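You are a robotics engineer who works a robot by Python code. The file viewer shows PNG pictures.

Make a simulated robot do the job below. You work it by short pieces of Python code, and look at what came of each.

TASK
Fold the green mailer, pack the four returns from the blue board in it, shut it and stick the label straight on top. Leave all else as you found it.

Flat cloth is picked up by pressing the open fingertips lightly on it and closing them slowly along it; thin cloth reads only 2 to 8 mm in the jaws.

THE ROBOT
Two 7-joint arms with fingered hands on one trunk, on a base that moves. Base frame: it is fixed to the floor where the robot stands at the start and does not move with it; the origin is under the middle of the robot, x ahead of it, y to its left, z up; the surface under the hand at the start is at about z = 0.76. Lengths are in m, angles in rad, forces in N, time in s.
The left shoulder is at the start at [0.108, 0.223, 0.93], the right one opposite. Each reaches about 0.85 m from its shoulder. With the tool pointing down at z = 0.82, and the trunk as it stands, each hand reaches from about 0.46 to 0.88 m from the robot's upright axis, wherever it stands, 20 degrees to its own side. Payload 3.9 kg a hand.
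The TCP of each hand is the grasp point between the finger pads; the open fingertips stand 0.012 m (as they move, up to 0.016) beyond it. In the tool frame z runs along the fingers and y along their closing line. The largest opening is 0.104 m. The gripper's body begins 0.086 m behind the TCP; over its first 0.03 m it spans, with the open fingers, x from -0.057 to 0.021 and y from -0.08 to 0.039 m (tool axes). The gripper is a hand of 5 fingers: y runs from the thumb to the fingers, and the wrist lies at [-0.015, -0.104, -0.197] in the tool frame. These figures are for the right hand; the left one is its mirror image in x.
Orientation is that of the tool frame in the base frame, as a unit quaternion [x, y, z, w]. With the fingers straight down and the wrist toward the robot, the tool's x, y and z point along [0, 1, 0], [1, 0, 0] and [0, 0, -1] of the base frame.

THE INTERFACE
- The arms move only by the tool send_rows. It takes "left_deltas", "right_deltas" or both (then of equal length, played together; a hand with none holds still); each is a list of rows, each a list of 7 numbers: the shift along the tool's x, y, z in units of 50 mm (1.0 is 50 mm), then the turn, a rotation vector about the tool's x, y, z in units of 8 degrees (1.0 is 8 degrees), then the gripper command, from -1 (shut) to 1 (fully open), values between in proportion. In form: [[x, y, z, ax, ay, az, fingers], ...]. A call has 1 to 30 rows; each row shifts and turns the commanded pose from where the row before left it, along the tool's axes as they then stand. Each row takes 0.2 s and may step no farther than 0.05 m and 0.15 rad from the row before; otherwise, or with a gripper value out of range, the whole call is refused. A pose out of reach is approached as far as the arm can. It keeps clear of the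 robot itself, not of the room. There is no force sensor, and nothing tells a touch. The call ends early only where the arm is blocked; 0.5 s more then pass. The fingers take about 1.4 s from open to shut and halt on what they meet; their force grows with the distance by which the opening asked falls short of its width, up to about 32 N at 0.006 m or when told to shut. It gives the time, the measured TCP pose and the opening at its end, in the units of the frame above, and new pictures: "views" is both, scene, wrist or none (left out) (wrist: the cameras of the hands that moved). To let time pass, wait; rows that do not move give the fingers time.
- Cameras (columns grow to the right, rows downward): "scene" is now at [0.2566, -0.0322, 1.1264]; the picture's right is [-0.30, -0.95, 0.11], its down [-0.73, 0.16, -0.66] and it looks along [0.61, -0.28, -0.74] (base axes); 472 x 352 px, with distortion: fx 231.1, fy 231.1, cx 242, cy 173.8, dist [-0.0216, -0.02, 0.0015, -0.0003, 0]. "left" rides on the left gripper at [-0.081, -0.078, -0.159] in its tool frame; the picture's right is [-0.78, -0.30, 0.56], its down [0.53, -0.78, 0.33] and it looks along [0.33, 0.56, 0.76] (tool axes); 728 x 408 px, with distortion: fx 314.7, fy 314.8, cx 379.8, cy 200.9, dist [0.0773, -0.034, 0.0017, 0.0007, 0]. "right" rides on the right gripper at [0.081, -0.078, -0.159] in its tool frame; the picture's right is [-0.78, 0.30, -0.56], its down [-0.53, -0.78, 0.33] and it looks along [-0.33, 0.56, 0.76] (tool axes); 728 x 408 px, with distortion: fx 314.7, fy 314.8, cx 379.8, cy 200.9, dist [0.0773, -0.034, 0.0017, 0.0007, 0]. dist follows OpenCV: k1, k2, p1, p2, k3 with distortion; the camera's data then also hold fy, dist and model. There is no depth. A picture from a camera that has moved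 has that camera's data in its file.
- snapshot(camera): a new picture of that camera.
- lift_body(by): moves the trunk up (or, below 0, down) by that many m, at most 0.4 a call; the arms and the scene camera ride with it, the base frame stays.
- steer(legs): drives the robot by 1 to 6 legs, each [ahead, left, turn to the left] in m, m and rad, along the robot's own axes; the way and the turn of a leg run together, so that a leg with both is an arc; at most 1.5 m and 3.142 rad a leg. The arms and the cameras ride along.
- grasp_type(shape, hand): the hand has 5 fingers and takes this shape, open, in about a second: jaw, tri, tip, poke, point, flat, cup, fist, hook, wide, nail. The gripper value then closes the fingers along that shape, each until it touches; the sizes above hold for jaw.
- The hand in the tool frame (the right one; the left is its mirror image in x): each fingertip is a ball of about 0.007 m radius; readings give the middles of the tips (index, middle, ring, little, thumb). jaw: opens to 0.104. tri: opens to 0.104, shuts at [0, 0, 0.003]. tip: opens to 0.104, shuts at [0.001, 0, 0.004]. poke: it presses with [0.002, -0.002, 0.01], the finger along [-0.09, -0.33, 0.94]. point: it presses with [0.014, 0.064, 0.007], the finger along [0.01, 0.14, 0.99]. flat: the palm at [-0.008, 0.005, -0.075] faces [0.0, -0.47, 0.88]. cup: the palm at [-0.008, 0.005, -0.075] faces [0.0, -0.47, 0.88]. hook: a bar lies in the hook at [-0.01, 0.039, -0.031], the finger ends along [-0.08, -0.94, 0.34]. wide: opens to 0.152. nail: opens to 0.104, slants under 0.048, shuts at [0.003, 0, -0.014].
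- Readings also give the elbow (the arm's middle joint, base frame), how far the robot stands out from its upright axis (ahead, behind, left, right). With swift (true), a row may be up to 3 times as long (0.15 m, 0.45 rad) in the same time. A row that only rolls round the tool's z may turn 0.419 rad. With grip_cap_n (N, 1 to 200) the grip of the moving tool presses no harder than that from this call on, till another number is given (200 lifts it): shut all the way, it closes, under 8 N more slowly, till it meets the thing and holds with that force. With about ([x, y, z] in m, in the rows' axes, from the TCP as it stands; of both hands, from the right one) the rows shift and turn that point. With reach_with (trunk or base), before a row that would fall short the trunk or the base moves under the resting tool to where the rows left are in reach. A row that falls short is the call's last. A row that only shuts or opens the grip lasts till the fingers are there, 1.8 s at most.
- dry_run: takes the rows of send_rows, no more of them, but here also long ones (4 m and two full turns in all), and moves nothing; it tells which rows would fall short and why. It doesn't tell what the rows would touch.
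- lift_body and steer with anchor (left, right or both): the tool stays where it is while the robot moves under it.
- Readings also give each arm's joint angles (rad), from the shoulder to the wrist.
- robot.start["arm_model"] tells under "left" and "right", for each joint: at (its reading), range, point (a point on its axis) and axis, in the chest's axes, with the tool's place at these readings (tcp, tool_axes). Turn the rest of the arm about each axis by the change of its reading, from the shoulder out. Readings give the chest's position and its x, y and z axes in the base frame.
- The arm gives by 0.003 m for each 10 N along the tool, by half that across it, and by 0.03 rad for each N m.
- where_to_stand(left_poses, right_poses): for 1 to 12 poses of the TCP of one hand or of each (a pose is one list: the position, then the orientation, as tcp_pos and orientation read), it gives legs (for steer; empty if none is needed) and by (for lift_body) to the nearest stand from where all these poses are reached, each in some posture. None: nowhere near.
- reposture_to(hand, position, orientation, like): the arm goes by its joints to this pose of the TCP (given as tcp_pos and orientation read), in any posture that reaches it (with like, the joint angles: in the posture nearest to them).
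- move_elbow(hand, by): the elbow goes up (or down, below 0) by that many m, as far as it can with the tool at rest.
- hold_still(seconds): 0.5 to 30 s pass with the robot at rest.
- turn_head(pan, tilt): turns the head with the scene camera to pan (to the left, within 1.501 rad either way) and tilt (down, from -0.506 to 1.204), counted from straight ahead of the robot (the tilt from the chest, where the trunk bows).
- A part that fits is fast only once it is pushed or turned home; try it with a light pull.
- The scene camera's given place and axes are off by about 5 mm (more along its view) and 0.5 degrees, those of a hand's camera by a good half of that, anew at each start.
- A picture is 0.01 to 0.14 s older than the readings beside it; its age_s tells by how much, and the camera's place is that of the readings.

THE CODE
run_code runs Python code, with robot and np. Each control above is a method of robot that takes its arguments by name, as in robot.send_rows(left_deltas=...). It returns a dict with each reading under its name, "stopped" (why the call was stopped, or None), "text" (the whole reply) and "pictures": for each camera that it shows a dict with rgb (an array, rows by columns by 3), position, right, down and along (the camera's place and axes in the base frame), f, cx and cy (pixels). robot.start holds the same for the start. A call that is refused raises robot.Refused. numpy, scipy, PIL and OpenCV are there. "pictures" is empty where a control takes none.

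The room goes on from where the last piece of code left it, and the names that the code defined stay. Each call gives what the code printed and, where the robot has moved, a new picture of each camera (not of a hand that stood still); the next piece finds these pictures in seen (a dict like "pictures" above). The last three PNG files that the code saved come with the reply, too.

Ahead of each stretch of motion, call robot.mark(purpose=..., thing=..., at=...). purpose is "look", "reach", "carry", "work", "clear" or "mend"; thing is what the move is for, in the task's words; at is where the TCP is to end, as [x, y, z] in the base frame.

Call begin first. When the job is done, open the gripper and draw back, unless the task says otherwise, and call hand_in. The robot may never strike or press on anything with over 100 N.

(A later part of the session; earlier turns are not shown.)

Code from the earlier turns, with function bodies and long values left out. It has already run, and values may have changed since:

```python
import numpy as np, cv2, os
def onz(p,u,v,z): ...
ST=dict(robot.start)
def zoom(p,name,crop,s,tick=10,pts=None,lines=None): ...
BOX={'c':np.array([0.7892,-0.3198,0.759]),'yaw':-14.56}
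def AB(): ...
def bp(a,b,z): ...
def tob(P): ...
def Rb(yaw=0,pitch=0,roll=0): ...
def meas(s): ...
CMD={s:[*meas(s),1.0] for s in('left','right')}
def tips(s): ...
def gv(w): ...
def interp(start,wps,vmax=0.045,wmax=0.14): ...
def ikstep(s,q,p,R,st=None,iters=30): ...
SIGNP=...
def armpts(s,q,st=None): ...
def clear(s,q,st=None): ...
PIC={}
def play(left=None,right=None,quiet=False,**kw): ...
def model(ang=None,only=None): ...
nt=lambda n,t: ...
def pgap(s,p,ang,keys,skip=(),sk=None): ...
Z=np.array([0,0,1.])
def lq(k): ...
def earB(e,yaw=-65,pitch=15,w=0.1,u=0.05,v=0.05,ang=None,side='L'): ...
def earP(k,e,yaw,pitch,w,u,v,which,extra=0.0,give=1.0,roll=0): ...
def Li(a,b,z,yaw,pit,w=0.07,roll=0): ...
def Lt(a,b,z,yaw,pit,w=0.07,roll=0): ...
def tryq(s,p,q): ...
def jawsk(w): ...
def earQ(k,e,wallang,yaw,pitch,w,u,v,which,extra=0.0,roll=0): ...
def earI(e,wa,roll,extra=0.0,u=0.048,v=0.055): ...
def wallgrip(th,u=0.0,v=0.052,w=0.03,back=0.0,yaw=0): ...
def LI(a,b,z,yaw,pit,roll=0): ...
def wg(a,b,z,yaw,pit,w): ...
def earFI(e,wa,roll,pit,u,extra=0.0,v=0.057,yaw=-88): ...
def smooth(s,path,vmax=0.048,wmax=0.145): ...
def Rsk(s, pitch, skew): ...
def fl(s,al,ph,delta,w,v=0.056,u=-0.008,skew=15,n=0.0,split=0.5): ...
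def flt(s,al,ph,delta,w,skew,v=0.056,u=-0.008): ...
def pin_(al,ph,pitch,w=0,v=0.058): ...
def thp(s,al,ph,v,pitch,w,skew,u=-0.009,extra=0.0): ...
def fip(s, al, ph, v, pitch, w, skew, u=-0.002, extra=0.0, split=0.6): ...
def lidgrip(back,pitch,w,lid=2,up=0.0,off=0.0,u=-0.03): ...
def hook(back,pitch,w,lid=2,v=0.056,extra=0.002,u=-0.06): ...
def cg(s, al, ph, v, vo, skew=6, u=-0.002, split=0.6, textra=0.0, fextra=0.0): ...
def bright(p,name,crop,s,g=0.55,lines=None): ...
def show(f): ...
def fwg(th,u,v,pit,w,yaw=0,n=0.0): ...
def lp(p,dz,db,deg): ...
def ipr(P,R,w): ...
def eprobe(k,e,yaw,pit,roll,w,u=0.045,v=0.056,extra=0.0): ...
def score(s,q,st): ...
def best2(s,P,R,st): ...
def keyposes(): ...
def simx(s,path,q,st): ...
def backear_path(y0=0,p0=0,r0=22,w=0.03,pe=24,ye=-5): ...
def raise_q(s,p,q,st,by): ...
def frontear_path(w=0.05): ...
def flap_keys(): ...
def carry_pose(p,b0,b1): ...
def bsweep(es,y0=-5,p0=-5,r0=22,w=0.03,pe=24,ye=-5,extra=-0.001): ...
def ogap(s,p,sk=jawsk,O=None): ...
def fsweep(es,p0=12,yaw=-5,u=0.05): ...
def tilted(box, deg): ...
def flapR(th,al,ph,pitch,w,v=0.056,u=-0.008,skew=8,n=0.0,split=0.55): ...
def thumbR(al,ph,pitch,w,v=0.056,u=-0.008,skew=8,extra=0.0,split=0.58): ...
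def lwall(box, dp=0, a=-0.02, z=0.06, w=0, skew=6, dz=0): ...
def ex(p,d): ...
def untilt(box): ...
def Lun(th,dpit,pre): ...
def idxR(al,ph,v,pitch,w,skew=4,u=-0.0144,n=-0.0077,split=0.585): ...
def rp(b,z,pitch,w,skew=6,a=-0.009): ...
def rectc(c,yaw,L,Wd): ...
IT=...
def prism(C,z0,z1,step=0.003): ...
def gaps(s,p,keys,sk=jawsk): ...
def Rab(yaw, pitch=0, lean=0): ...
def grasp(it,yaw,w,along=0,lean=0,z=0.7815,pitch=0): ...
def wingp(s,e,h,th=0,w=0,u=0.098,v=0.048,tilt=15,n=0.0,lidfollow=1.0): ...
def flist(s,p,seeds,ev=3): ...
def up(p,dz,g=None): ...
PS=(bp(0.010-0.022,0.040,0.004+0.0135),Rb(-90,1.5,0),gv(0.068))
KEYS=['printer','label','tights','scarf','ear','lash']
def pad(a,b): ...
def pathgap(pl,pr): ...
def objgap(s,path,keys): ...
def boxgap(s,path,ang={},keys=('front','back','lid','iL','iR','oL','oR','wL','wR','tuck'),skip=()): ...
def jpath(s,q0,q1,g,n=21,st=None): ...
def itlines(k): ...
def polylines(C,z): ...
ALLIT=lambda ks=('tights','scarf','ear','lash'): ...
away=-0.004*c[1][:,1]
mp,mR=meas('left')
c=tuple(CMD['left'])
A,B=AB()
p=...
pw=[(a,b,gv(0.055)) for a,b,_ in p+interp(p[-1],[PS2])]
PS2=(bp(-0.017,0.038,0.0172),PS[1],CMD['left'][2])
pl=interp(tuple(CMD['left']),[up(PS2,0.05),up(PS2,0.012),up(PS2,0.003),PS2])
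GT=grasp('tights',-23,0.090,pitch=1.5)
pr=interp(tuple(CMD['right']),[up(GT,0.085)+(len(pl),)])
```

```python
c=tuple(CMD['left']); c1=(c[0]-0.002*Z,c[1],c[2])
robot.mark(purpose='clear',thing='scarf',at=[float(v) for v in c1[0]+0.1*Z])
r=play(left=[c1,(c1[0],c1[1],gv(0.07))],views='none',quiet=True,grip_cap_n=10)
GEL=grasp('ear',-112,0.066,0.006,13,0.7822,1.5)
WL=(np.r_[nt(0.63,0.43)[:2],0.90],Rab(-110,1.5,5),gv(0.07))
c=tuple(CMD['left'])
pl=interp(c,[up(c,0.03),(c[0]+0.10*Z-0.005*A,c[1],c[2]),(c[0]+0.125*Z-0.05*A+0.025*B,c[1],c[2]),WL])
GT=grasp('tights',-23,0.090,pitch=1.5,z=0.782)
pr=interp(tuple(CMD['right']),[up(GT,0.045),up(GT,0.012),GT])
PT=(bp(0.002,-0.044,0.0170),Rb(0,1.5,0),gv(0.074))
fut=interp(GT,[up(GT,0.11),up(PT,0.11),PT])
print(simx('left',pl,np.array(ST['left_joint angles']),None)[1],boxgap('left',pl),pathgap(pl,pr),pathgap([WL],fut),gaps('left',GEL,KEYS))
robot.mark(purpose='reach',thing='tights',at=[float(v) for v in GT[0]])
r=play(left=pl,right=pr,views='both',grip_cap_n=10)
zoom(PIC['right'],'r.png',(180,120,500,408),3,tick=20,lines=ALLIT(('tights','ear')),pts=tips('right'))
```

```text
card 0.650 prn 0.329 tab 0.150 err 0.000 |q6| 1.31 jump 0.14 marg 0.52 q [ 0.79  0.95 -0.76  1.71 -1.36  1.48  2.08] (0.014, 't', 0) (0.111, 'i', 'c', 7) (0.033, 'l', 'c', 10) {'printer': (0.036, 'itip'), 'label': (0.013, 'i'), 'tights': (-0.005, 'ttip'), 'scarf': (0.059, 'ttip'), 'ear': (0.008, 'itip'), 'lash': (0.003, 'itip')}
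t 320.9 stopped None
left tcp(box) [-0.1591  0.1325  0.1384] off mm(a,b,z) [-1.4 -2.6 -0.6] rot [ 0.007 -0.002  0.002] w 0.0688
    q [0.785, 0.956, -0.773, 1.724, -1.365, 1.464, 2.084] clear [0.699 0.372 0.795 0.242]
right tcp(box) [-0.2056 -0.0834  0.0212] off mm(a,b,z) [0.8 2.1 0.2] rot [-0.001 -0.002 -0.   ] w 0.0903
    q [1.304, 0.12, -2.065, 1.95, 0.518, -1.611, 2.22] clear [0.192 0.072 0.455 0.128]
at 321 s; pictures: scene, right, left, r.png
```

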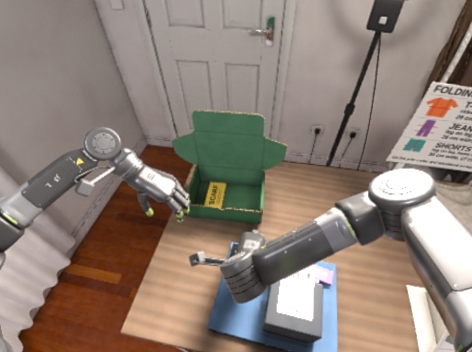

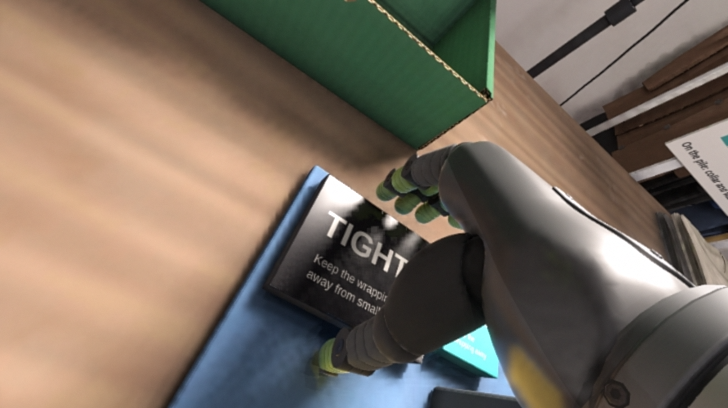

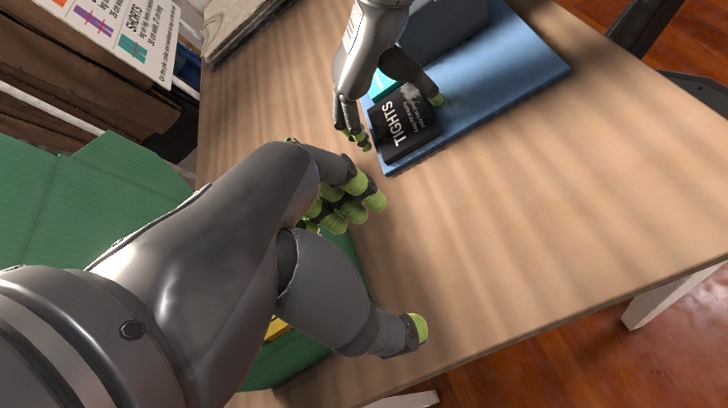

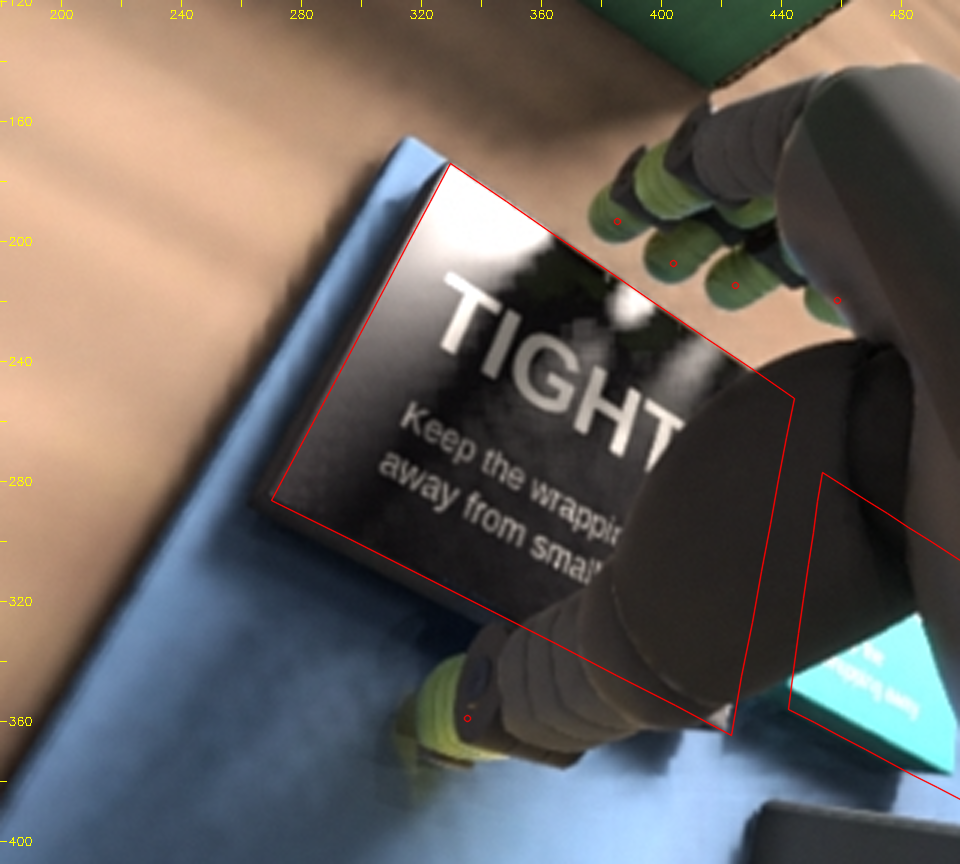

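```python
r=play(right=[up(GT,0,gv(0.055))],views='none',grip_cap_n=10)
w=ST['right_grip_width']; mp,mR=meas('right'); print(np.round((tips('right')-mp)@mR,4))
if 0.062<w<0.08:
    robot.mark(purpose='carry',thing='tights',at=[float(v) for v in PT[0]])
    c=tuple(CMD['right'])
    r=play(right=[up(c,0.01),up(c,0.03)],views='wrist',grip_cap_n=10)
    mp,mR=meas('right'); print(np.round((tips('right')-mp)@mR,4))
    zoom(PIC['right'],'r.png',(180,120,500,408),3,tick=20,pts=tips('right'))
```

```text
t 322.2 stopped None
right tcp(box) [-0.2067 -0.0828  0.0207] off mm(a,b,z) [-0.3  2.7 -0.3] rot [-0.     0.     0.003] w 0.0734
    q [1.306, 0.122, -2.061, 1.951, 0.522, -1.611, 2.218] clear [0.192 0.073 0.456 0.129]
[[ 0.0055  0.0405  0.0047]
 [-0.0112  0.0416  0.0036]
 [-0.0274  0.0409  0.0002]
 [-0.0433  0.041  -0.0128]
 [ 0.0007 -0.0437  0.0031]]
t 323.0 stopped None
right tcp(box) [-0.2066 -0.0845  0.0499] off mm(a,b,z) [-0.2  1.  -1.1] rot [-0.001 -0.002 -0.   ] w 0.0726
    q [1.346, 0.136, -2.007, 2.014, 0.567, -1.663, 2.199] clear [0.195 0.095 0.45  0.159]
[[ 0.0061  0.042   0.0037]
 [-0.0112  0.0416  0.0036]
 [-0.0274  0.0409  0.0002]
 [-0.0433  0.041  -0.0128]
 [ 0.001  -0.0433  0.0032]]
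at 323 s; pictures: scene, right, r.png
```

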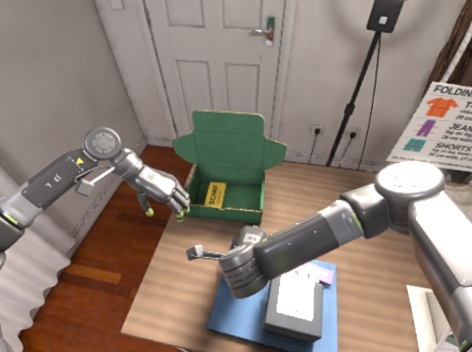

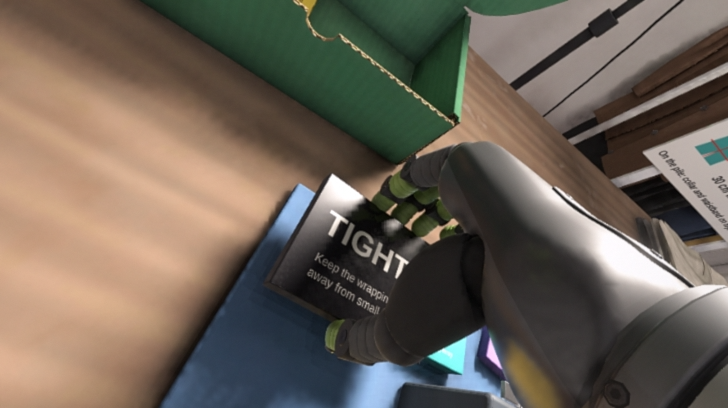

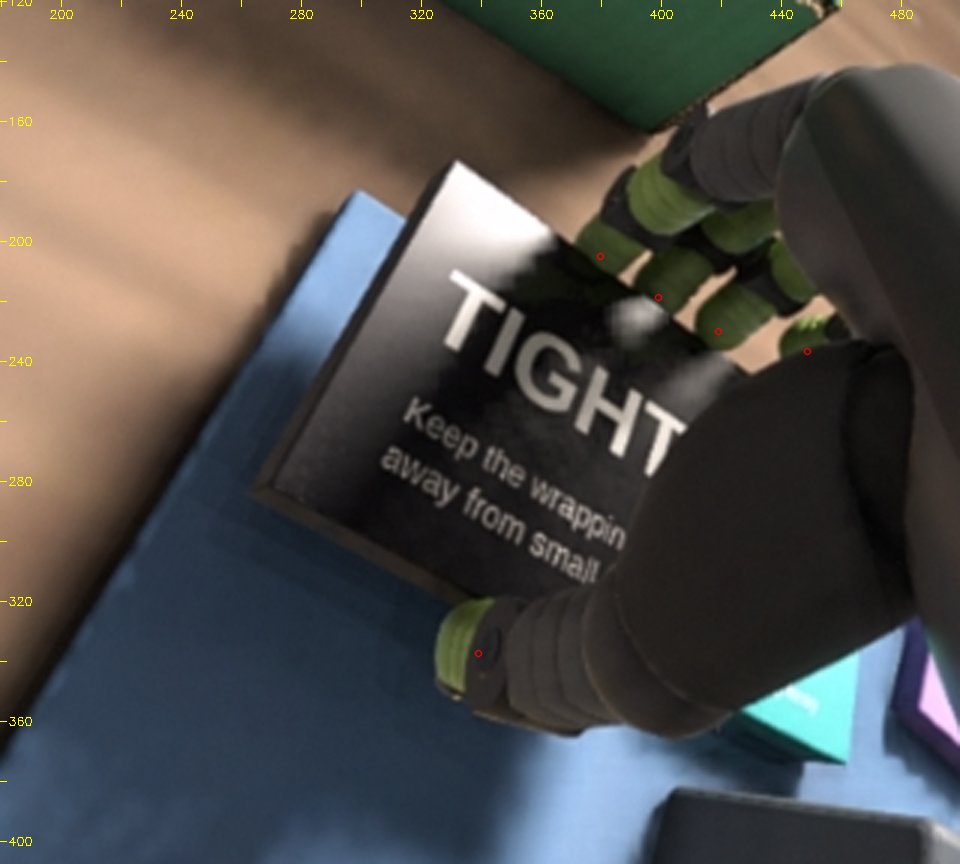

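```python
p=PIC['right']; mp,mR=meas('right')
print(np.round([(np.array(onz(p,u,v,mp[2]+0.0012))-mp)@mR for u,v in((331.5,173),(270,283),(428,245))],4))
c=tuple(CMD['right']); PT=(bp(0.002,-0.044,0.0172),Rb(0,1.5,0),c[2])
p=interp(c,[(c[0]+0.045*Z+0.015*A,c[1],c[2]),(c[0]+0.07*Z+0.07*A+0.012*B,Rb(-4,1.5,0),c[2]),(PT[0]+0.105*Z-0.035*A,PT[1],c[2]),up(PT,0.09)])
pw=[(a,b,gv(0.074)) for a,b,_ in p+interp(p[-1],[PT])]
print(len(p),simx('right',pw,np.array(ST['right_joint angles']),None)[1],boxgap('right',pw),objgap('right',pw,['printer','label']),pathgap([tuple(CMD['left'])],pw))
print([np.round(tob(x[0]),3).tolist() for x in p])
```

```text
[[ 0.0461  0.0386 -0.0001]
 [ 0.0476 -0.0361 -0.0022]
 [-0.0376  0.0343 -0.0002]]
8 card 0.195 prn 0.110 tab 0.122 err 0.000 |q6| 1.04 jump 0.17 marg 0.34 q [ 1.33  0.02 -1.92  1.18  0.69 -1.04  1.61] (0.012, 'l', 9) {'printer': (0.063, 'ttip', 0), 'label': (0.072, 'l', 0)} (0.033, 'l', 'c', 9)
[[-0.199, -0.086, 0.073], [-0.191, -0.086, 0.096], [-0.164, -0.08, 0.108], [-0.136, -0.074, 0.121], [-0.102, -0.064, 0.121], [-0.067, -0.054, 0.122], [-0.033, -0.044, 0.122], [0.002, -0.044, 0.107]]
at 323 s; pictures: none, as the robot has not moved
```

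```python
r=play(right=p,views='both',grip_cap_n=10)
IT['scarf_box']={'c':tuple(bp(0.007,0.044,0)[:2]),'yaw':BOX['yaw']-2.5,'L':0.11,'W':0.058,'top':0.778}
zoom(PIC['right'],'r.png',(0,0,728,408),2,tick=20,lines=model(only=['front','back','iL','iR','lid'])+itlines('scarf_box'))
```

```text
t 325.2 stopped None
right tcp(box) [ 0.0029 -0.044   0.1044] off mm(a,b,z) [ 0.9 -0.  -2.8] rot [-0.003  0.005 -0.002] w 0.0693
    q [1.491, 0.08, -1.848, 1.358, 0.819, -1.178, 1.562] clear [0.234 0.25  0.451 0.213]
at 325 s; pictures: scene, right, r.png
```

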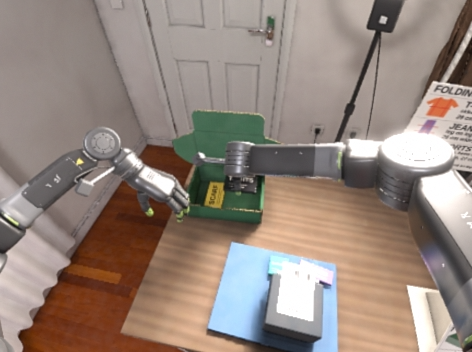

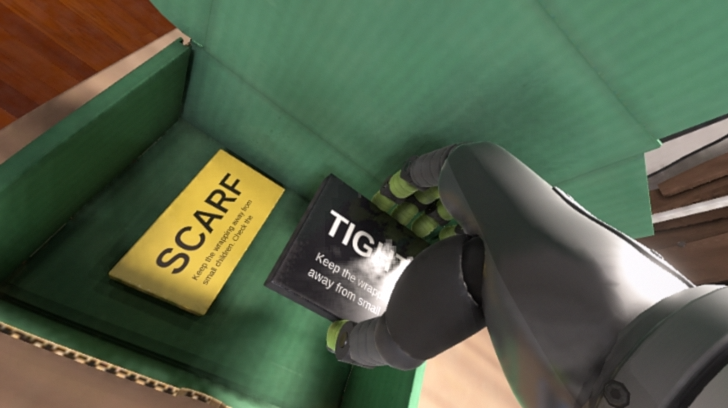

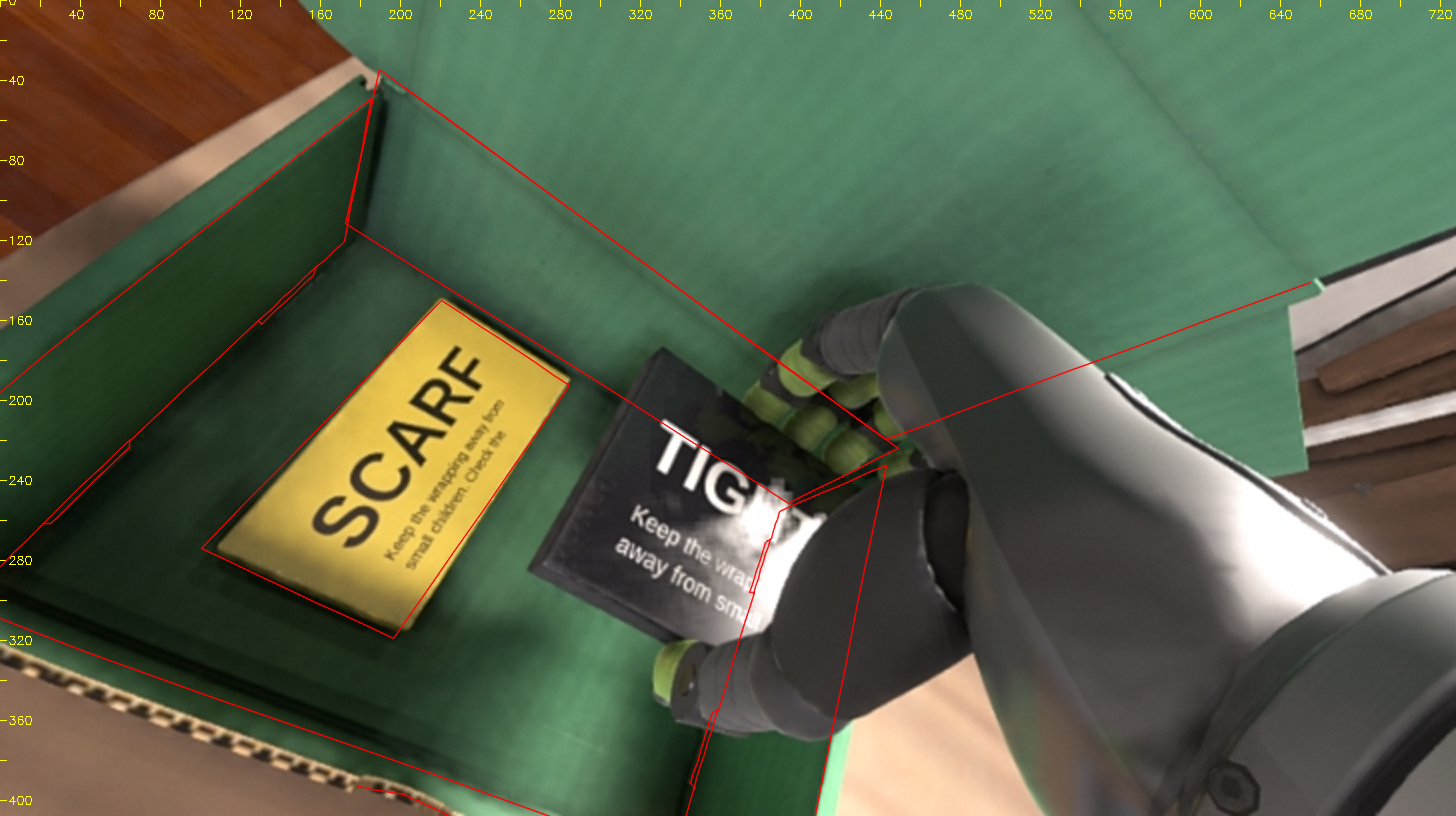

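```python
PT=(bp(0.002,-0.043,0.0165),Rb(0,1.5,0),CMD['right'][2])
p=interp(tuple(CMD['right']),[up(PT,0.05),up(PT,0.012),up(PT,0.003),PT])
r=play(right=p,views='wrist',grip_cap_n=10)
zoom(PIC['right'],'r.png',(0,0,728,408),2,tick=20,lines=model(only=['front','back','iL','iR']))
def armgap(ql,qr):
    a=armpts('left',ql); b=armpts('right',qr); return float(np.linalg.norm(a[:,None]-b[None],axis=2).min())
def qpath(s,path,q,st=None):
    out=[]
    for p in path: q,e=ikstep(s,q,p[0],p[1],st); out.append(q)
    return out
GEL=grasp('ear',-112,0.066,0.006,13,0.7822,1.5); GLL=grasp('lash',-122.5,0.104,0.0,10,0.7820,2)
print(gaps('left',GEL,KEYS),gaps('left',GLL,KEYS))
PE=(bp(-0.005,0.040,0.031),Rb(-90,1.5,0),gv(0.066)); PL=(bp(0.0,-0.025,0.031),Rb(-90,2,0),1.0)
futL=interp(tuple(CMD['left']),[up(GEL,0.11),GEL,up(GEL,0.11),up(PE,0.09),PE,up(PE,0.09),up(GLL,0.11),GLL,up(GLL,0.11),up(PL,0.09),PL])
qLs=qpath('left',futL,np.array(ST['left_joint angles']))
print(simx('left',futL,np.array(ST['left_joint angles']),None)[1])
for a_,b_,z_ in((0,-0.27,0.2),(0.02,-0.30,0.2),(0.04,-0.28,0.22),(0.0,-0.33,0.2)):
    W2=(bp(a_,b_,z_),Rb(0,10,0),gv(0.05))
    pr=interp(tuple(CMD['right']),[up(PT,0.10),(bp(-0.02,-0.12,0.15),Rb(0,4,0),gv(0.07)),W2])
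    q,t=simx('right',pr,np.array(ST['right_joint angles']),None)
    print((a_,b_,z_),t,pathgap(futL,[W2]),'arms %.3f'%min(armgap(x,q) for x in qLs),boxgap('right',pr[3:]))
```

```text
t 327.0 stopped None
right tcp(box) [ 0.0006 -0.0435  0.0156] off mm(a,b,z) [-1.4 -0.5 -0.9] rot [-0.002  0.001 -0.001] w 0.0693
    q [1.328, 0.019, -1.923, 1.187, 0.686, -1.052, 1.614] clear [0.223 0.189 0.469 0.122]
{'printer': (0.036, 'itip'), 'label': (0.013, 'i'), 'tights': (-0.005, 'ttip'), 'scarf': (0.059, 'ttip'), 'ear': (0.008, 'itip'), 'lash': (0.003, 'itip')} {'printer': (0.052, 'p'), 'label': (0.02, 't'), 'tights': (0.065, 'ttip'), 'scarf': (0.104, 'ttip'), 'ear': (0.004, 'ttip'), 'lash': (0.008, 'itip')}
card 0.292 prn 0.070 tab 0.120 err 0.000 |q6| 1.23 jump 0.14 marg 0.29 q [ 0.99  0.28 -0.93  0.88 -1.65  1.26  1.87]
(0, -0.27, 0.2) card 0.180 prn 0.215 tab 0.155 err 0.000 |q6| 1.08 jump 0.18 marg 0.45 q [ 1.7   0.78 -1.89  1.91  0.71 -1.08  1.46] (-0.023, 'w', 'c', 32) arms 0.117 (0.037, 'm', 0)
(0.02, -0.3, 0.2) card 0.176 prn 0.215 tab 0.155 err 0.000 |q6| 0.99 jump 0.18 marg 0.45 q [ 1.7   0.83 -1.89  1.84  0.75 -0.99  1.37] (0.007, 'w', 'c', 32) arms 0.149 (0.036, 'i', 3)
(0.04, -0.28, 0.22) card 0.191 prn 0.215 tab 0.155 err 0.000 |q6| 1.01 jump 0.18 marg 0.45 q [ 1.73  0.75 -1.86  1.76  0.82 -1.01  1.33] (0.022, 'w', 'c', 39) arms 0.150 (0.028, 'i', 3)
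(0.0, -0.33, 0.2) card 0.167 prn 0.215 tab 0.155 err 0.000 |q6| 0.97 jump 0.18 marg 0.45 q [ 1.72  0.94 -1.91  1.92  0.73 -0.97  1.35] (0.015, 'w', 'c', 32) arms 0.165 (0.037, 'm', 0)
at 327 s; pictures: scene, right, r.png
```

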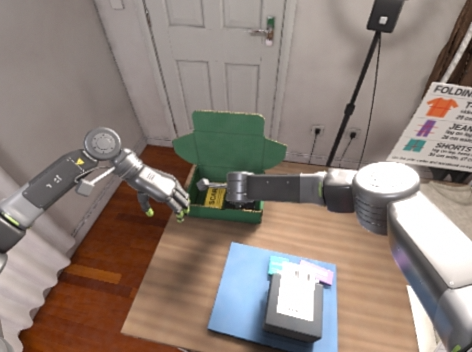

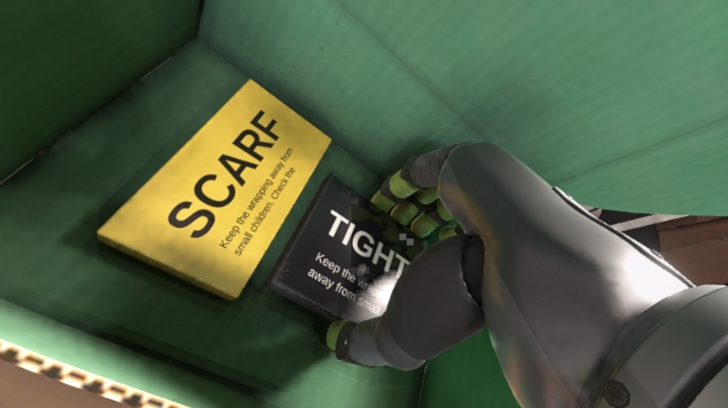

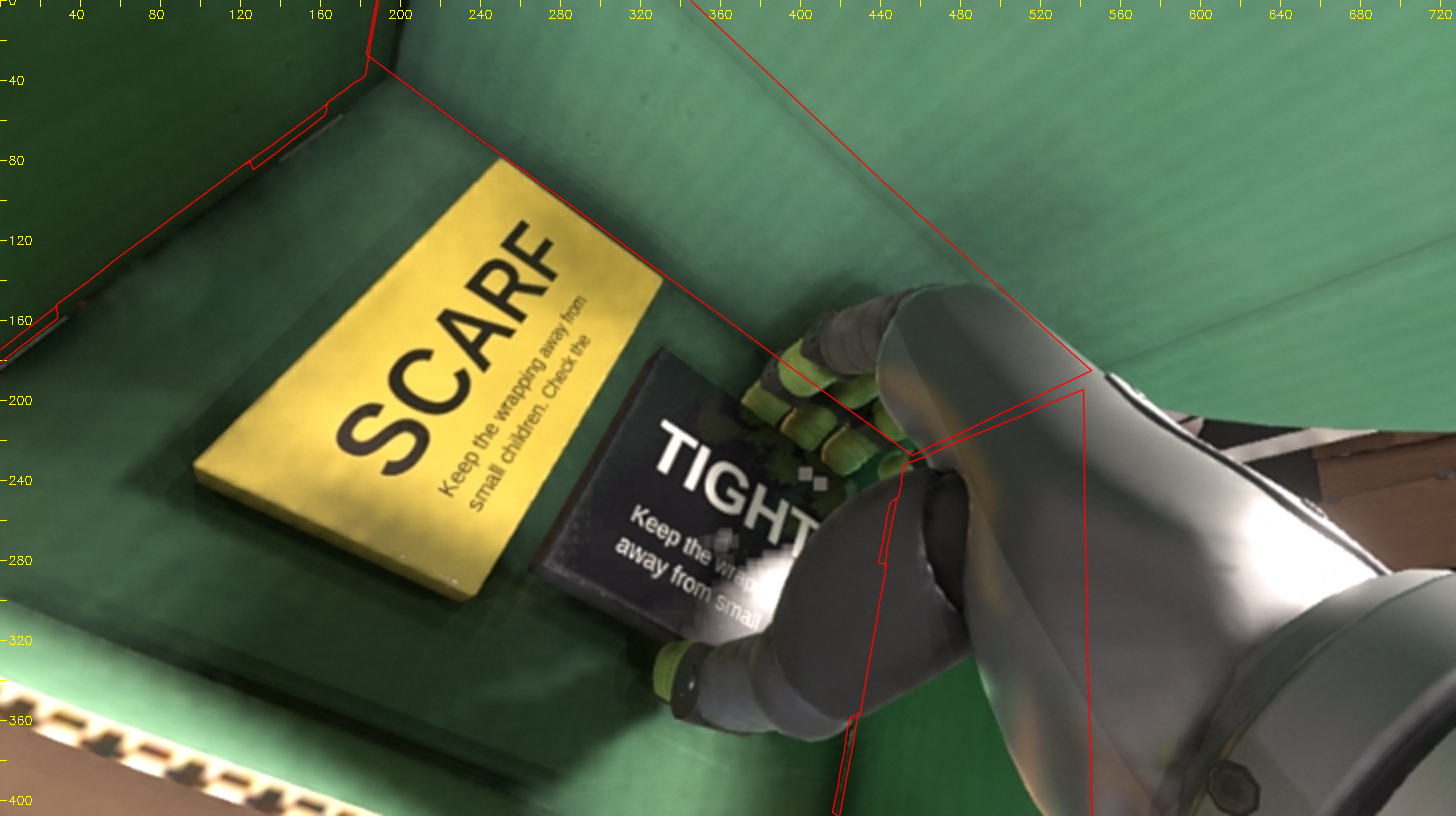

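```python
for a_,b_,z_,y_ in((0.08,-0.31,0.2,0),(0.08,-0.34,0.2,0),(0.10,-0.32,0.22,0),(0.08,-0.31,0.2,-20),(0.06,-0.33,0.22,15)):
    W2=(bp(a_,b_,z_),Rb(y_,10,0),gv(0.05))
    pr=interp(tuple(CMD['right']),[up(PT,0.10,gv(0.086)),(bp(-0.01,-0.12,0.15),Rb(0,4,0),gv(0.07)),(bp(0.0,-0.23,0.18),Rb(y_/2,7,0),gv(0.06)),W2])
    q,t=simx('right',pr,np.array(ST['right_joint angles']),None)
    print((a_,b_,z_,y_),t,pathgap(futL,[W2]),'arms %.3f'%min(armgap(x,q) for x in qLs),boxgap('right',pr[3:]),np.round(clear('right',q),3),np.round(W2[0],3))
print(SIGNP.min(0),SIGNP.max(0))
```

```text
(0.08, -0.31, 0.2, 0) card 0.182 prn 0.215 tab 0.155 err 0.000 |q6| 0.87 jump 0.16 marg 0.45 q [ 1.69  0.73 -1.88  1.57  0.85 -0.87  1.22] (0.062, 'w', 'c', 32) arms 0.183 (0.028, 'm', 0) [0.183 0.348 0.281 0.298] [ 0.845 -0.299  0.961]
(0.08, -0.34, 0.2, 0) card 0.179 prn 0.215 tab 0.155 err 0.000 |q6| 0.82 jump 0.16 marg 0.45 q [ 1.69  0.79 -1.89  1.57  0.88 -0.82  1.16] (0.077, 'w', 'c', 32) arms 0.206 (0.028, 'm', 0) [0.18  0.354 0.257 0.298] [ 0.837 -0.328  0.961]
(0.1, -0.32, 0.22, 0) card 0.182 prn 0.215 tab 0.155 err 0.000 |q6| 0.84 jump 0.16 marg 0.45 q [ 1.71  0.71 -1.87  1.48  0.95 -0.84  1.11] (0.089, 'w', 'c', 32) arms 0.208 (0.028, 'm', 0) [0.194 0.377 0.262 0.318] [ 0.862 -0.314  0.981]
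(0.08, -0.31, 0.2, -20) card 0.186 prn 0.215 tab 0.155 err 0.000 |q6| 1.09 jump 0.16 marg 0.45 q [ 1.67  0.62 -1.85  1.54  0.79 -1.18  1.55] (0.048, 'w', 'w', 32) arms 0.148 (0.028, 'm', 0) [0.188 0.344 0.298 0.298] [ 0.845 -0.299  0.961]
(0.06, -0.33, 0.22, 15) card 0.180 prn 0.215 tab 0.155 err 0.000 |q6| 0.65 jump 0.22 marg 0.45 q [ 1.77  0.87 -1.94  1.62  1.1  -0.65  0.81] (0.068, 'w', 'c', 32) arms 0.226 (0.028, 'm', 0) [0.189 0.36  0.264 0.318] [ 0.82  -0.313  0.981]
[ 0.7252 -0.9564  0.83  ] [ 0.8789 -0.5663  1.13  ]
at 327 s; pictures: none, as the robot has not moved
```

```python
NV=np.array([0.942,-0.335,0]); TV=np.array([0.335,0.942,0])
W2=(bp(0.09,-0.315,0.21),Rb(0,10,0),gv(0.05))
c=up(tuple(CMD['right']),0,gv(0.088))
pr=interp(c,[up(c,0.03),up(c,0.10),(bp(-0.01,-0.11,0.15),Rb(0,4,0),gv(0.075)),(bp(0.0,-0.22,0.18),Rb(0,7,0),gv(0.06)),W2])
preE=(GEL[0]+0.085*Z+0.022*NV,GEL[1],GEL[2])
cl=tuple(CMD['left'])
pl=[cl]*4+interp(cl,[(cl[0]*0.45+preE[0]*0.55+0.012*Z,GEL[1],GEL[2]),preE])
pl,pr=pad(pl,pr)
ql=qpath('left',pl,np.array(ST['left_joint angles'])); qr=qpath('right',pr,np.array(ST['right_joint angles']))
g=pathgap(pl,pr); ag=min(armgap(a,b) for a,b in zip(ql,qr))
print(len(pl),g,ag,boxgap('left',pl),objgap('left',pl+interp(preE,[GEL]),['printer','label','ear','lash']),simx('left',pl,np.array(ST['left_joint angles']),None)[1])
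assert g[0]>0.03 and ag>0.13
robot.mark(purpose='clear',thing='tights',at=[float(v) for v in W2[0]])
r=play(right=[c],views='none',quiet=True,grip_cap_n=10)
robot.mark(purpose='reach',thing='earrings',at=[float(v) for v in GEL[0]])
r=play(left=pl,right=pr,views='both',grip_cap_n=10)
zoom(PIC['left'],'l.png',(160,60,560,360),3,tick=20,lines=ALLIT(('ear','lash')))
```

```text
12 (0.032, 'l', 'c', 0) 0.23008548130470177 (0.068, 'rtip', 0) {'printer': (0.036, 'itip', 13), 'label': (0.013, 'i', 13), 'ear': (0.008, 'itip', 13), 'lash': (0.003, 'itip', 13)} card 0.400 prn 0.146 tab 0.205 err 0.000 |q6| 1.36 jump 0.11 marg 0.40 q [ 0.91  0.24 -1.08  1.57 -1.72  1.36  2.61]
t 331.8 stopped None
left tcp(box) [-0.1901 -0.1743  0.1027] off mm(a,b,z) [ 1.3 -1.5 -3.5] rot [ 0.004 -0.004  0.003] w 0.0657
    q [0.908, 0.246, -1.08, 1.581, -1.719, 1.353, 2.609] clear [0.4   0.144 0.535 0.203]
right tcp(box) [ 0.0879 -0.3158  0.2086] off mm(a,b,z) [-2.1 -0.8 -1.4] rot [ 0.002  0.003 -0.   ] w 0.0503
    q [1.716, 0.724, -1.885, 1.548, 0.901, -0.866, 1.182] clear [0.188 0.36  0.274 0.308]
at 332 s; pictures: scene, right, left, l.png
```

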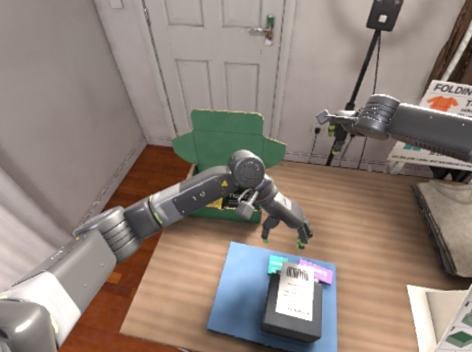

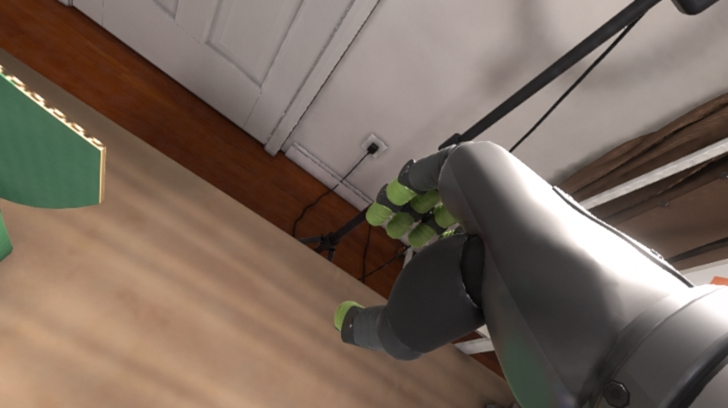

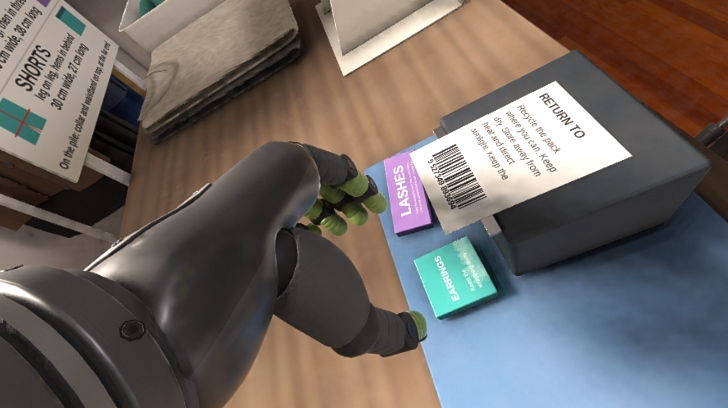

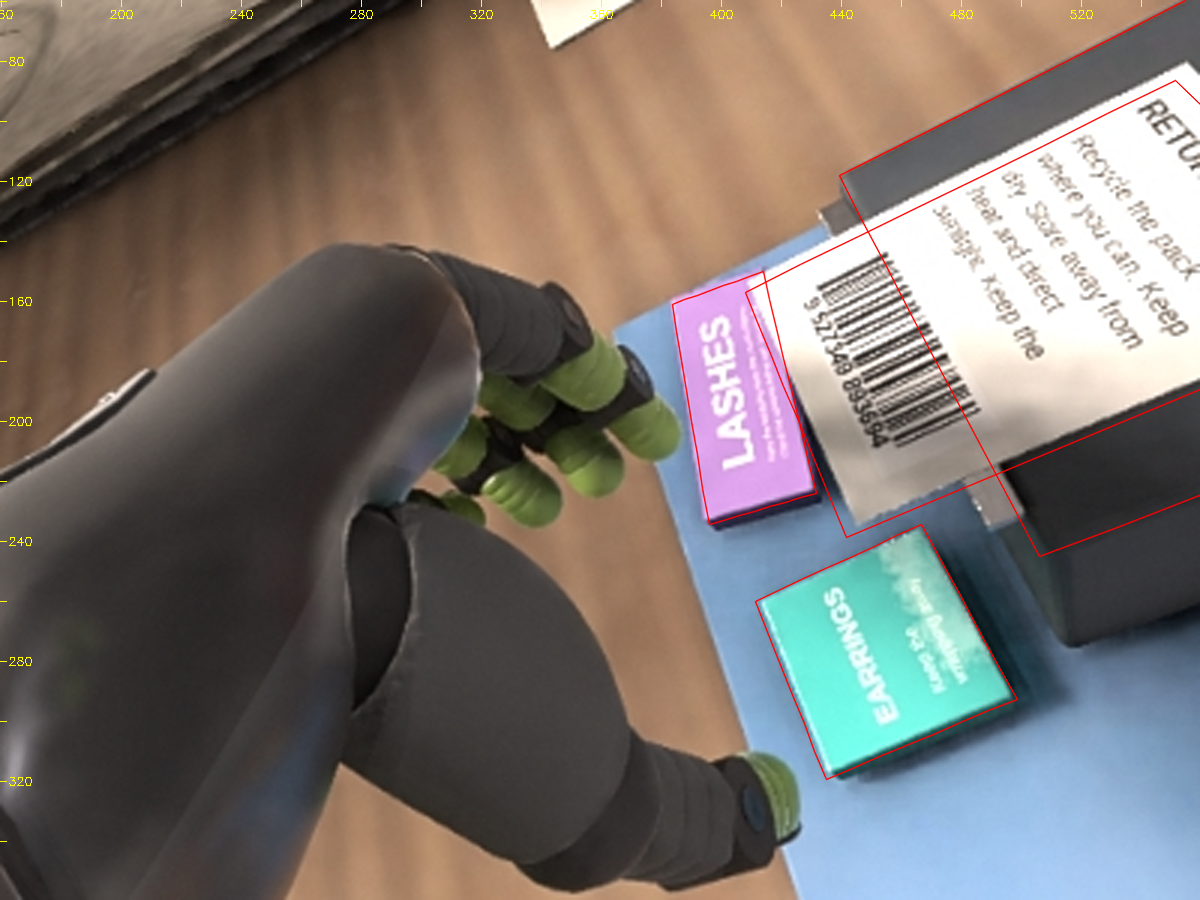

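```python
LABPIC=[PIC['left']]
GE2=(np.r_[GEL[0][:2],0.7837]+0.003*TV,GEL[1],GEL[2])
print(gaps('left',GE2,['printer','label','ear','lash']))
p=interp(tuple(CMD['left']),[(GE2[0]+0.045*Z+0.012*NV,GE2[1],GE2[2]),(GE2[0]+0.012*Z+0.002*NV,GE2[1],GE2[2]),GE2])
r=play(left=p,views='wrist',grip_cap_n=10)
print(np.round(tips('left'),4))
zoom(PIC['left'],'l.png',(260,100,560,380),4,tick=20,lines=ALLIT(('ear','lash')),pts=tips('left'))
```

```text
{'printer': (0.036, 'itip'), 'label': (0.013, 'i'), 'ear': (0.005, 'itip'), 'lash': (0.006, 'itip')}
t 332.8 stopped None
left tcp(box) [-0.2126 -0.1678  0.0224] off mm(a,b,z) [ 0.5  0.6 -0.3] rot [-0.004 -0.002  0.002] w 0.0653
    q [0.773, 0.271, -1.141, 1.532, -1.789, 1.229, 2.494] clear [0.408 0.071 0.553 0.122]
[[ 0.5811 -0.1176  0.7825]
 [ 0.5955 -0.124   0.7787]
 [ 0.6123 -0.1295  0.7782]
 [ 0.628  -0.1364  0.7876]
 [ 0.6171 -0.0441  0.7787]]
at 333 s; pictures: scene, left, l.png
```

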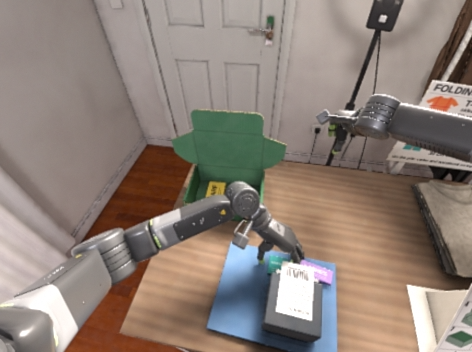

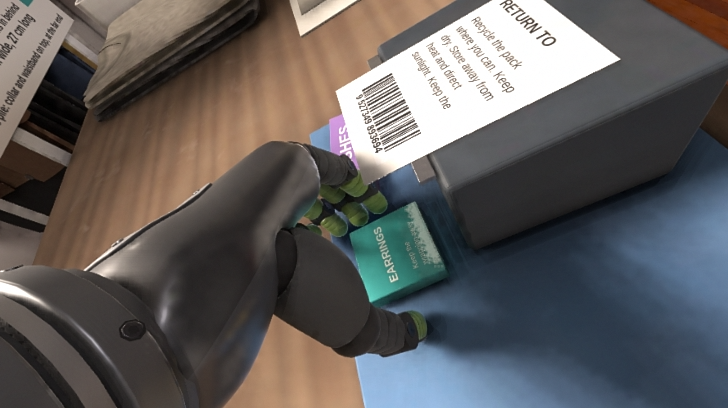

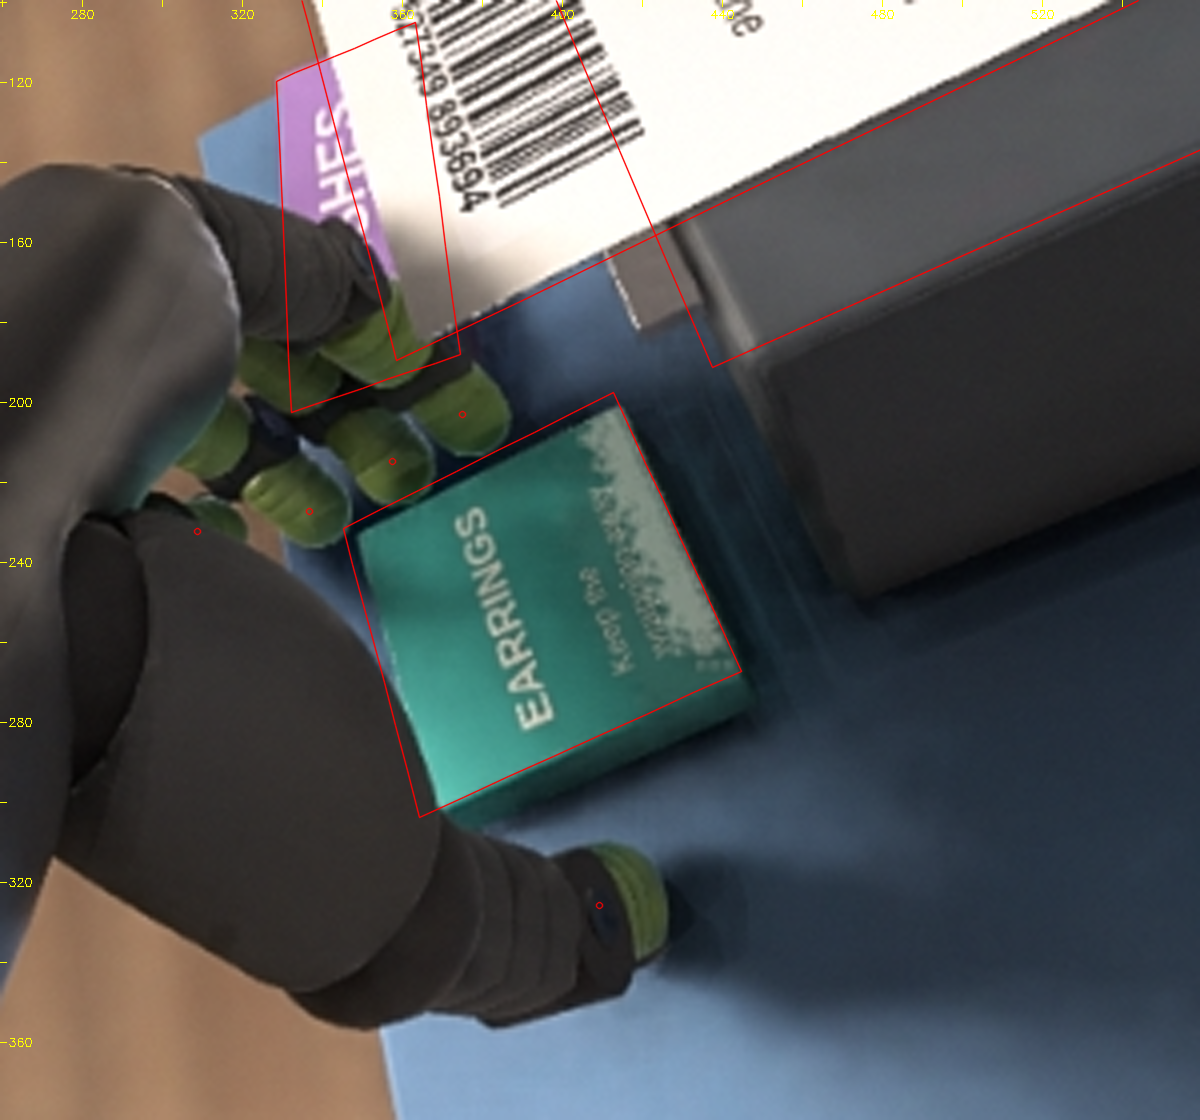

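```python
LABPIC.append(PIC['left'])
r=play(left=[up(GE2,0,gv(0.034))],views='none',grip_cap_n=10)
w=ST['left_grip_width']; mp,mR=meas('left'); print(np.round((tips('left')-mp)@mR,4))
if 0.038<w<0.056:
    PE=(bp(-0.022,0.045,0.034),Rb(-90,1.5,0),CMD['left'][2])
    robot.mark(purpose='carry',thing='earrings',at=[float(v) for v in PE[0]])
    c=tuple(CMD['left'])
    r=play(left=[(c[0]+0.01*Z+0.003*NV,c[1],c[2]),(c[0]+0.028*Z+0.022*NV+0.003*TV,c[1],c[2])],views='wrist',grip_cap_n=10)
    mp,mR=meas('left'); print(np.round((tips('left')-mp)@mR,4))
    zoom(PIC['left'],'l.png',(260,100,560,380),4,tick=20,lines=ALLIT(('lash',)),pts=tips('left'))
```

```text
t 333.7 stopped None
left tcp(box) [-0.212  -0.1697  0.0226] off mm(a,b,z) [ 1.1 -1.3 -0.1] rot [-0.006 -0.002  0.001] w 0.0465
    q [0.773, 0.271, -1.14, 1.532, -1.787, 1.227, 2.489] clear [0.408 0.071 0.553 0.123]
[[-0.0062  0.0291  0.0039]
 [ 0.0108  0.032   0.0042]
 [ 0.0275  0.0301 -0.0006]
 [ 0.0426  0.0289 -0.012 ]
 [ 0.0005 -0.0307  0.0031]]
t 334.5 stopped None
left tcp(box) [-0.189  -0.1654  0.0491] off mm(a,b,z) [ 2.   1.5 -1.6] rot [ 0.005 -0.     0.002] w 0.0447
    q [0.838, 0.26, -1.112, 1.504, -1.74, 1.286, 2.496] clear [0.415 0.105 0.54  0.149]
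[[-0.0073  0.0298  0.0039]
 [ 0.0104  0.0312  0.0041]
 [ 0.027   0.025  -0.0004]
 [ 0.0425  0.0258 -0.0116]
 [ 0.0001 -0.0303  0.0028]]
at 335 s; pictures: scene, left, l.png
```

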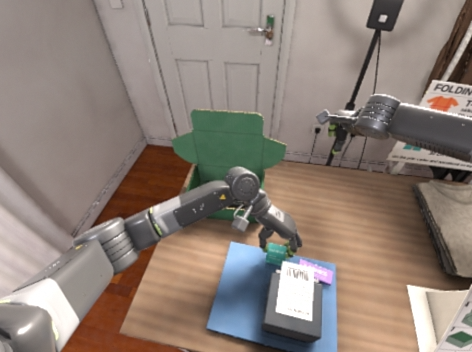

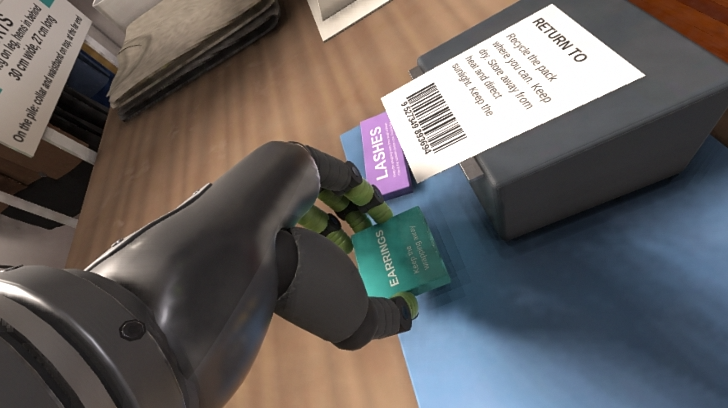

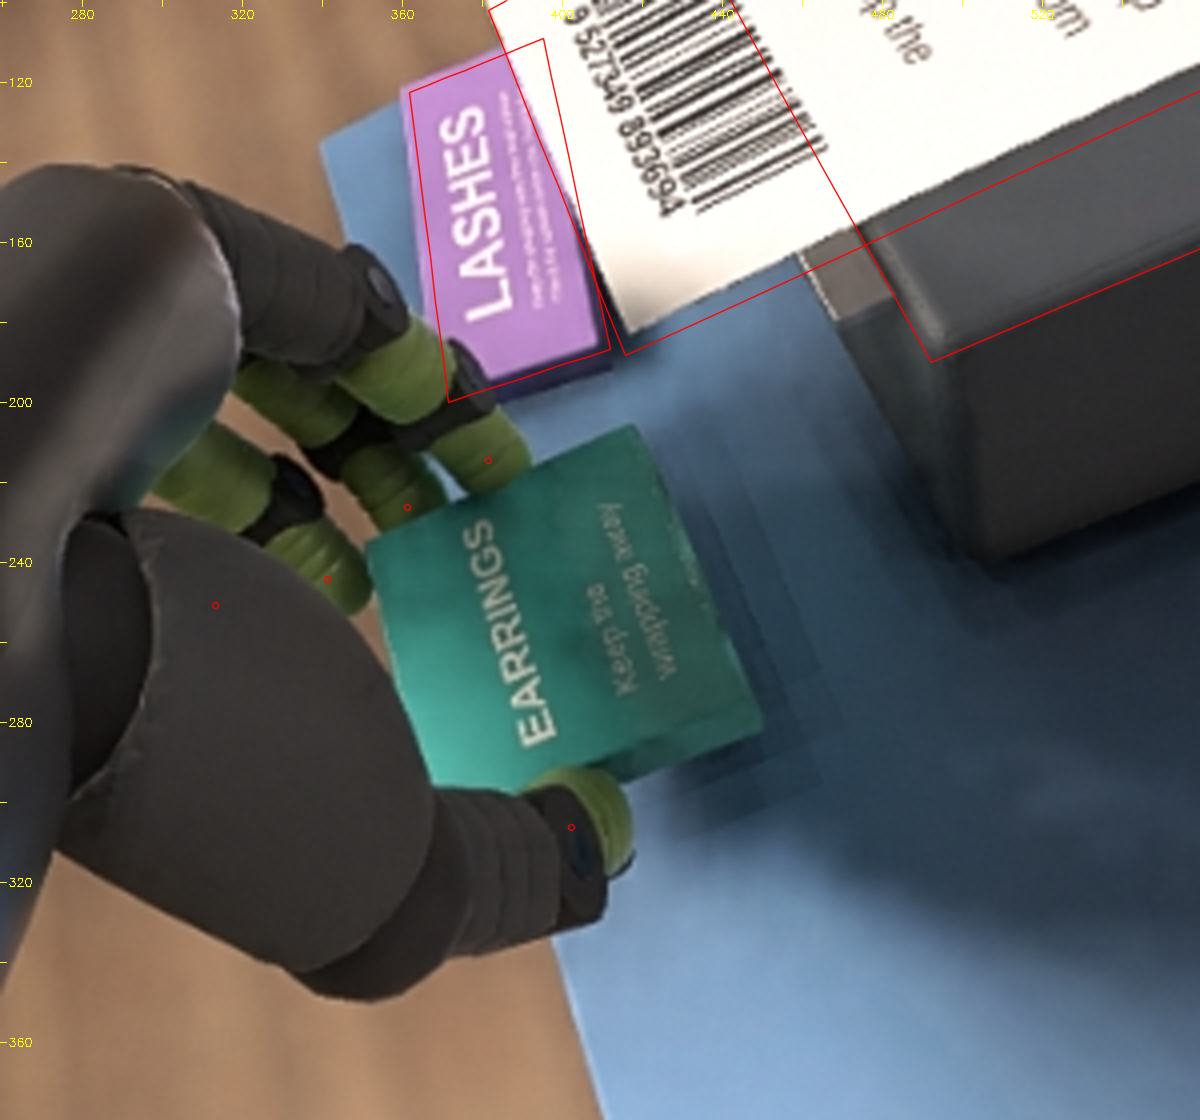

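```python
LABPIC.append(PIC['left'])
c=tuple(CMD['left'])
for ln in (13,10,8):
    PE=(bp(-0.022,0.043,0.0325),Rab(BOX['yaw']-90,1.5,ln),c[2])
    print(ln,pgap('left',(PE[0],PE[1],gv(0.062)),{},['front','back','lid','iL','wL','tuck'],sk=jawsk),pgap('left',(PE[0]+0.1*Z,PE[1],gv(0.062)),{},['lid','wL','tuck'],sk=jawsk))
PE=(bp(-0.022,0.043,0.0325),Rab(BOX['yaw']-90,1.5,10),c[2])
p=interp(c,[(c[0]+0.04*Z+0.015*NV+0.015*TV,c[1],c[2]),(c[0]+0.07*Z+0.06*NV+0.075*TV,Rab(-109,1.5,11),c[2]),(PE[0]+0.088*Z-0.025*A-0.02*B,PE[1],c[2]),up(PE,0.06),up(PE,0.02)])
pw=[(a,b,gv(0.048)) for a,b,_ in p+[PE]]
print(len(p),simx('left',pw,np.array(ST['left_joint angles']),None)[1],boxgap('left',pw),objgap('left',pw,['printer','label']),pathgap(pw,[tuple(CMD['right'])]))
print([np.round(tob(x[0]),3).tolist() for x in p])
```

```text
13 {'front': (0.043, 'itip'), 'back': (0.038, 'l'), 'lid': (0.01, 'w'), 'iL': (0.007, 't'), 'wL': (-0.017, 'w'), 'tuck': (0.014, 'w')} {'lid': (0.022, 'p'), 'wL': (0.029, 'p'), 'tuck': (0.017, 'w')}
10 {'front': (0.043, 'itip'), 'back': (0.042, 'l'), 'lid': (0.018, 'w'), 'iL': (0.008, 't'), 'wL': (-0.007, 'w'), 'tuck': (0.021, 'w')} {'lid': (0.027, 'p'), 'wL': (0.035, 'p'), 'tuck': (0.025, 'w')}
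8 {'front': (0.043, 'itip'), 'back': (0.045, 'l'), 'lid': (0.023, 'w'), 'iL': (0.008, 't'), 'wL': (-0.0, 'w'), 'tuck': (0.026, 'w')} {'lid': (0.03, 'p'), 'wL': (0.04, 'p'), 'tuck': (0.03, 'w')}
10 card 0.420 prn 0.126 tab 0.133 err 0.000 |q6| 1.32 jump 0.23 marg 0.48 q [ 1.02  0.36 -0.93  0.78 -1.54  1.45  1.81] (-0.007, 'w', 10) {'printer': (0.064, 'itip', 0), 'label': (0.032, 'itip', 0)} (0.146, 'w', 'c', 1)
[[-0.183, -0.16, 0.071], [-0.175, -0.153, 0.091], [-0.151, -0.124, 0.106], [-0.126, -0.096, 0.121], [-0.106, -0.066, 0.121], [-0.087, -0.036, 0.121], [-0.067, -0.007, 0.121], [-0.047, 0.023, 0.12], [-0.022, 0.043, 0.092], [-0.022, 0.043, 0.052]]
at 335 s; pictures: none, as the robot has not moved
```

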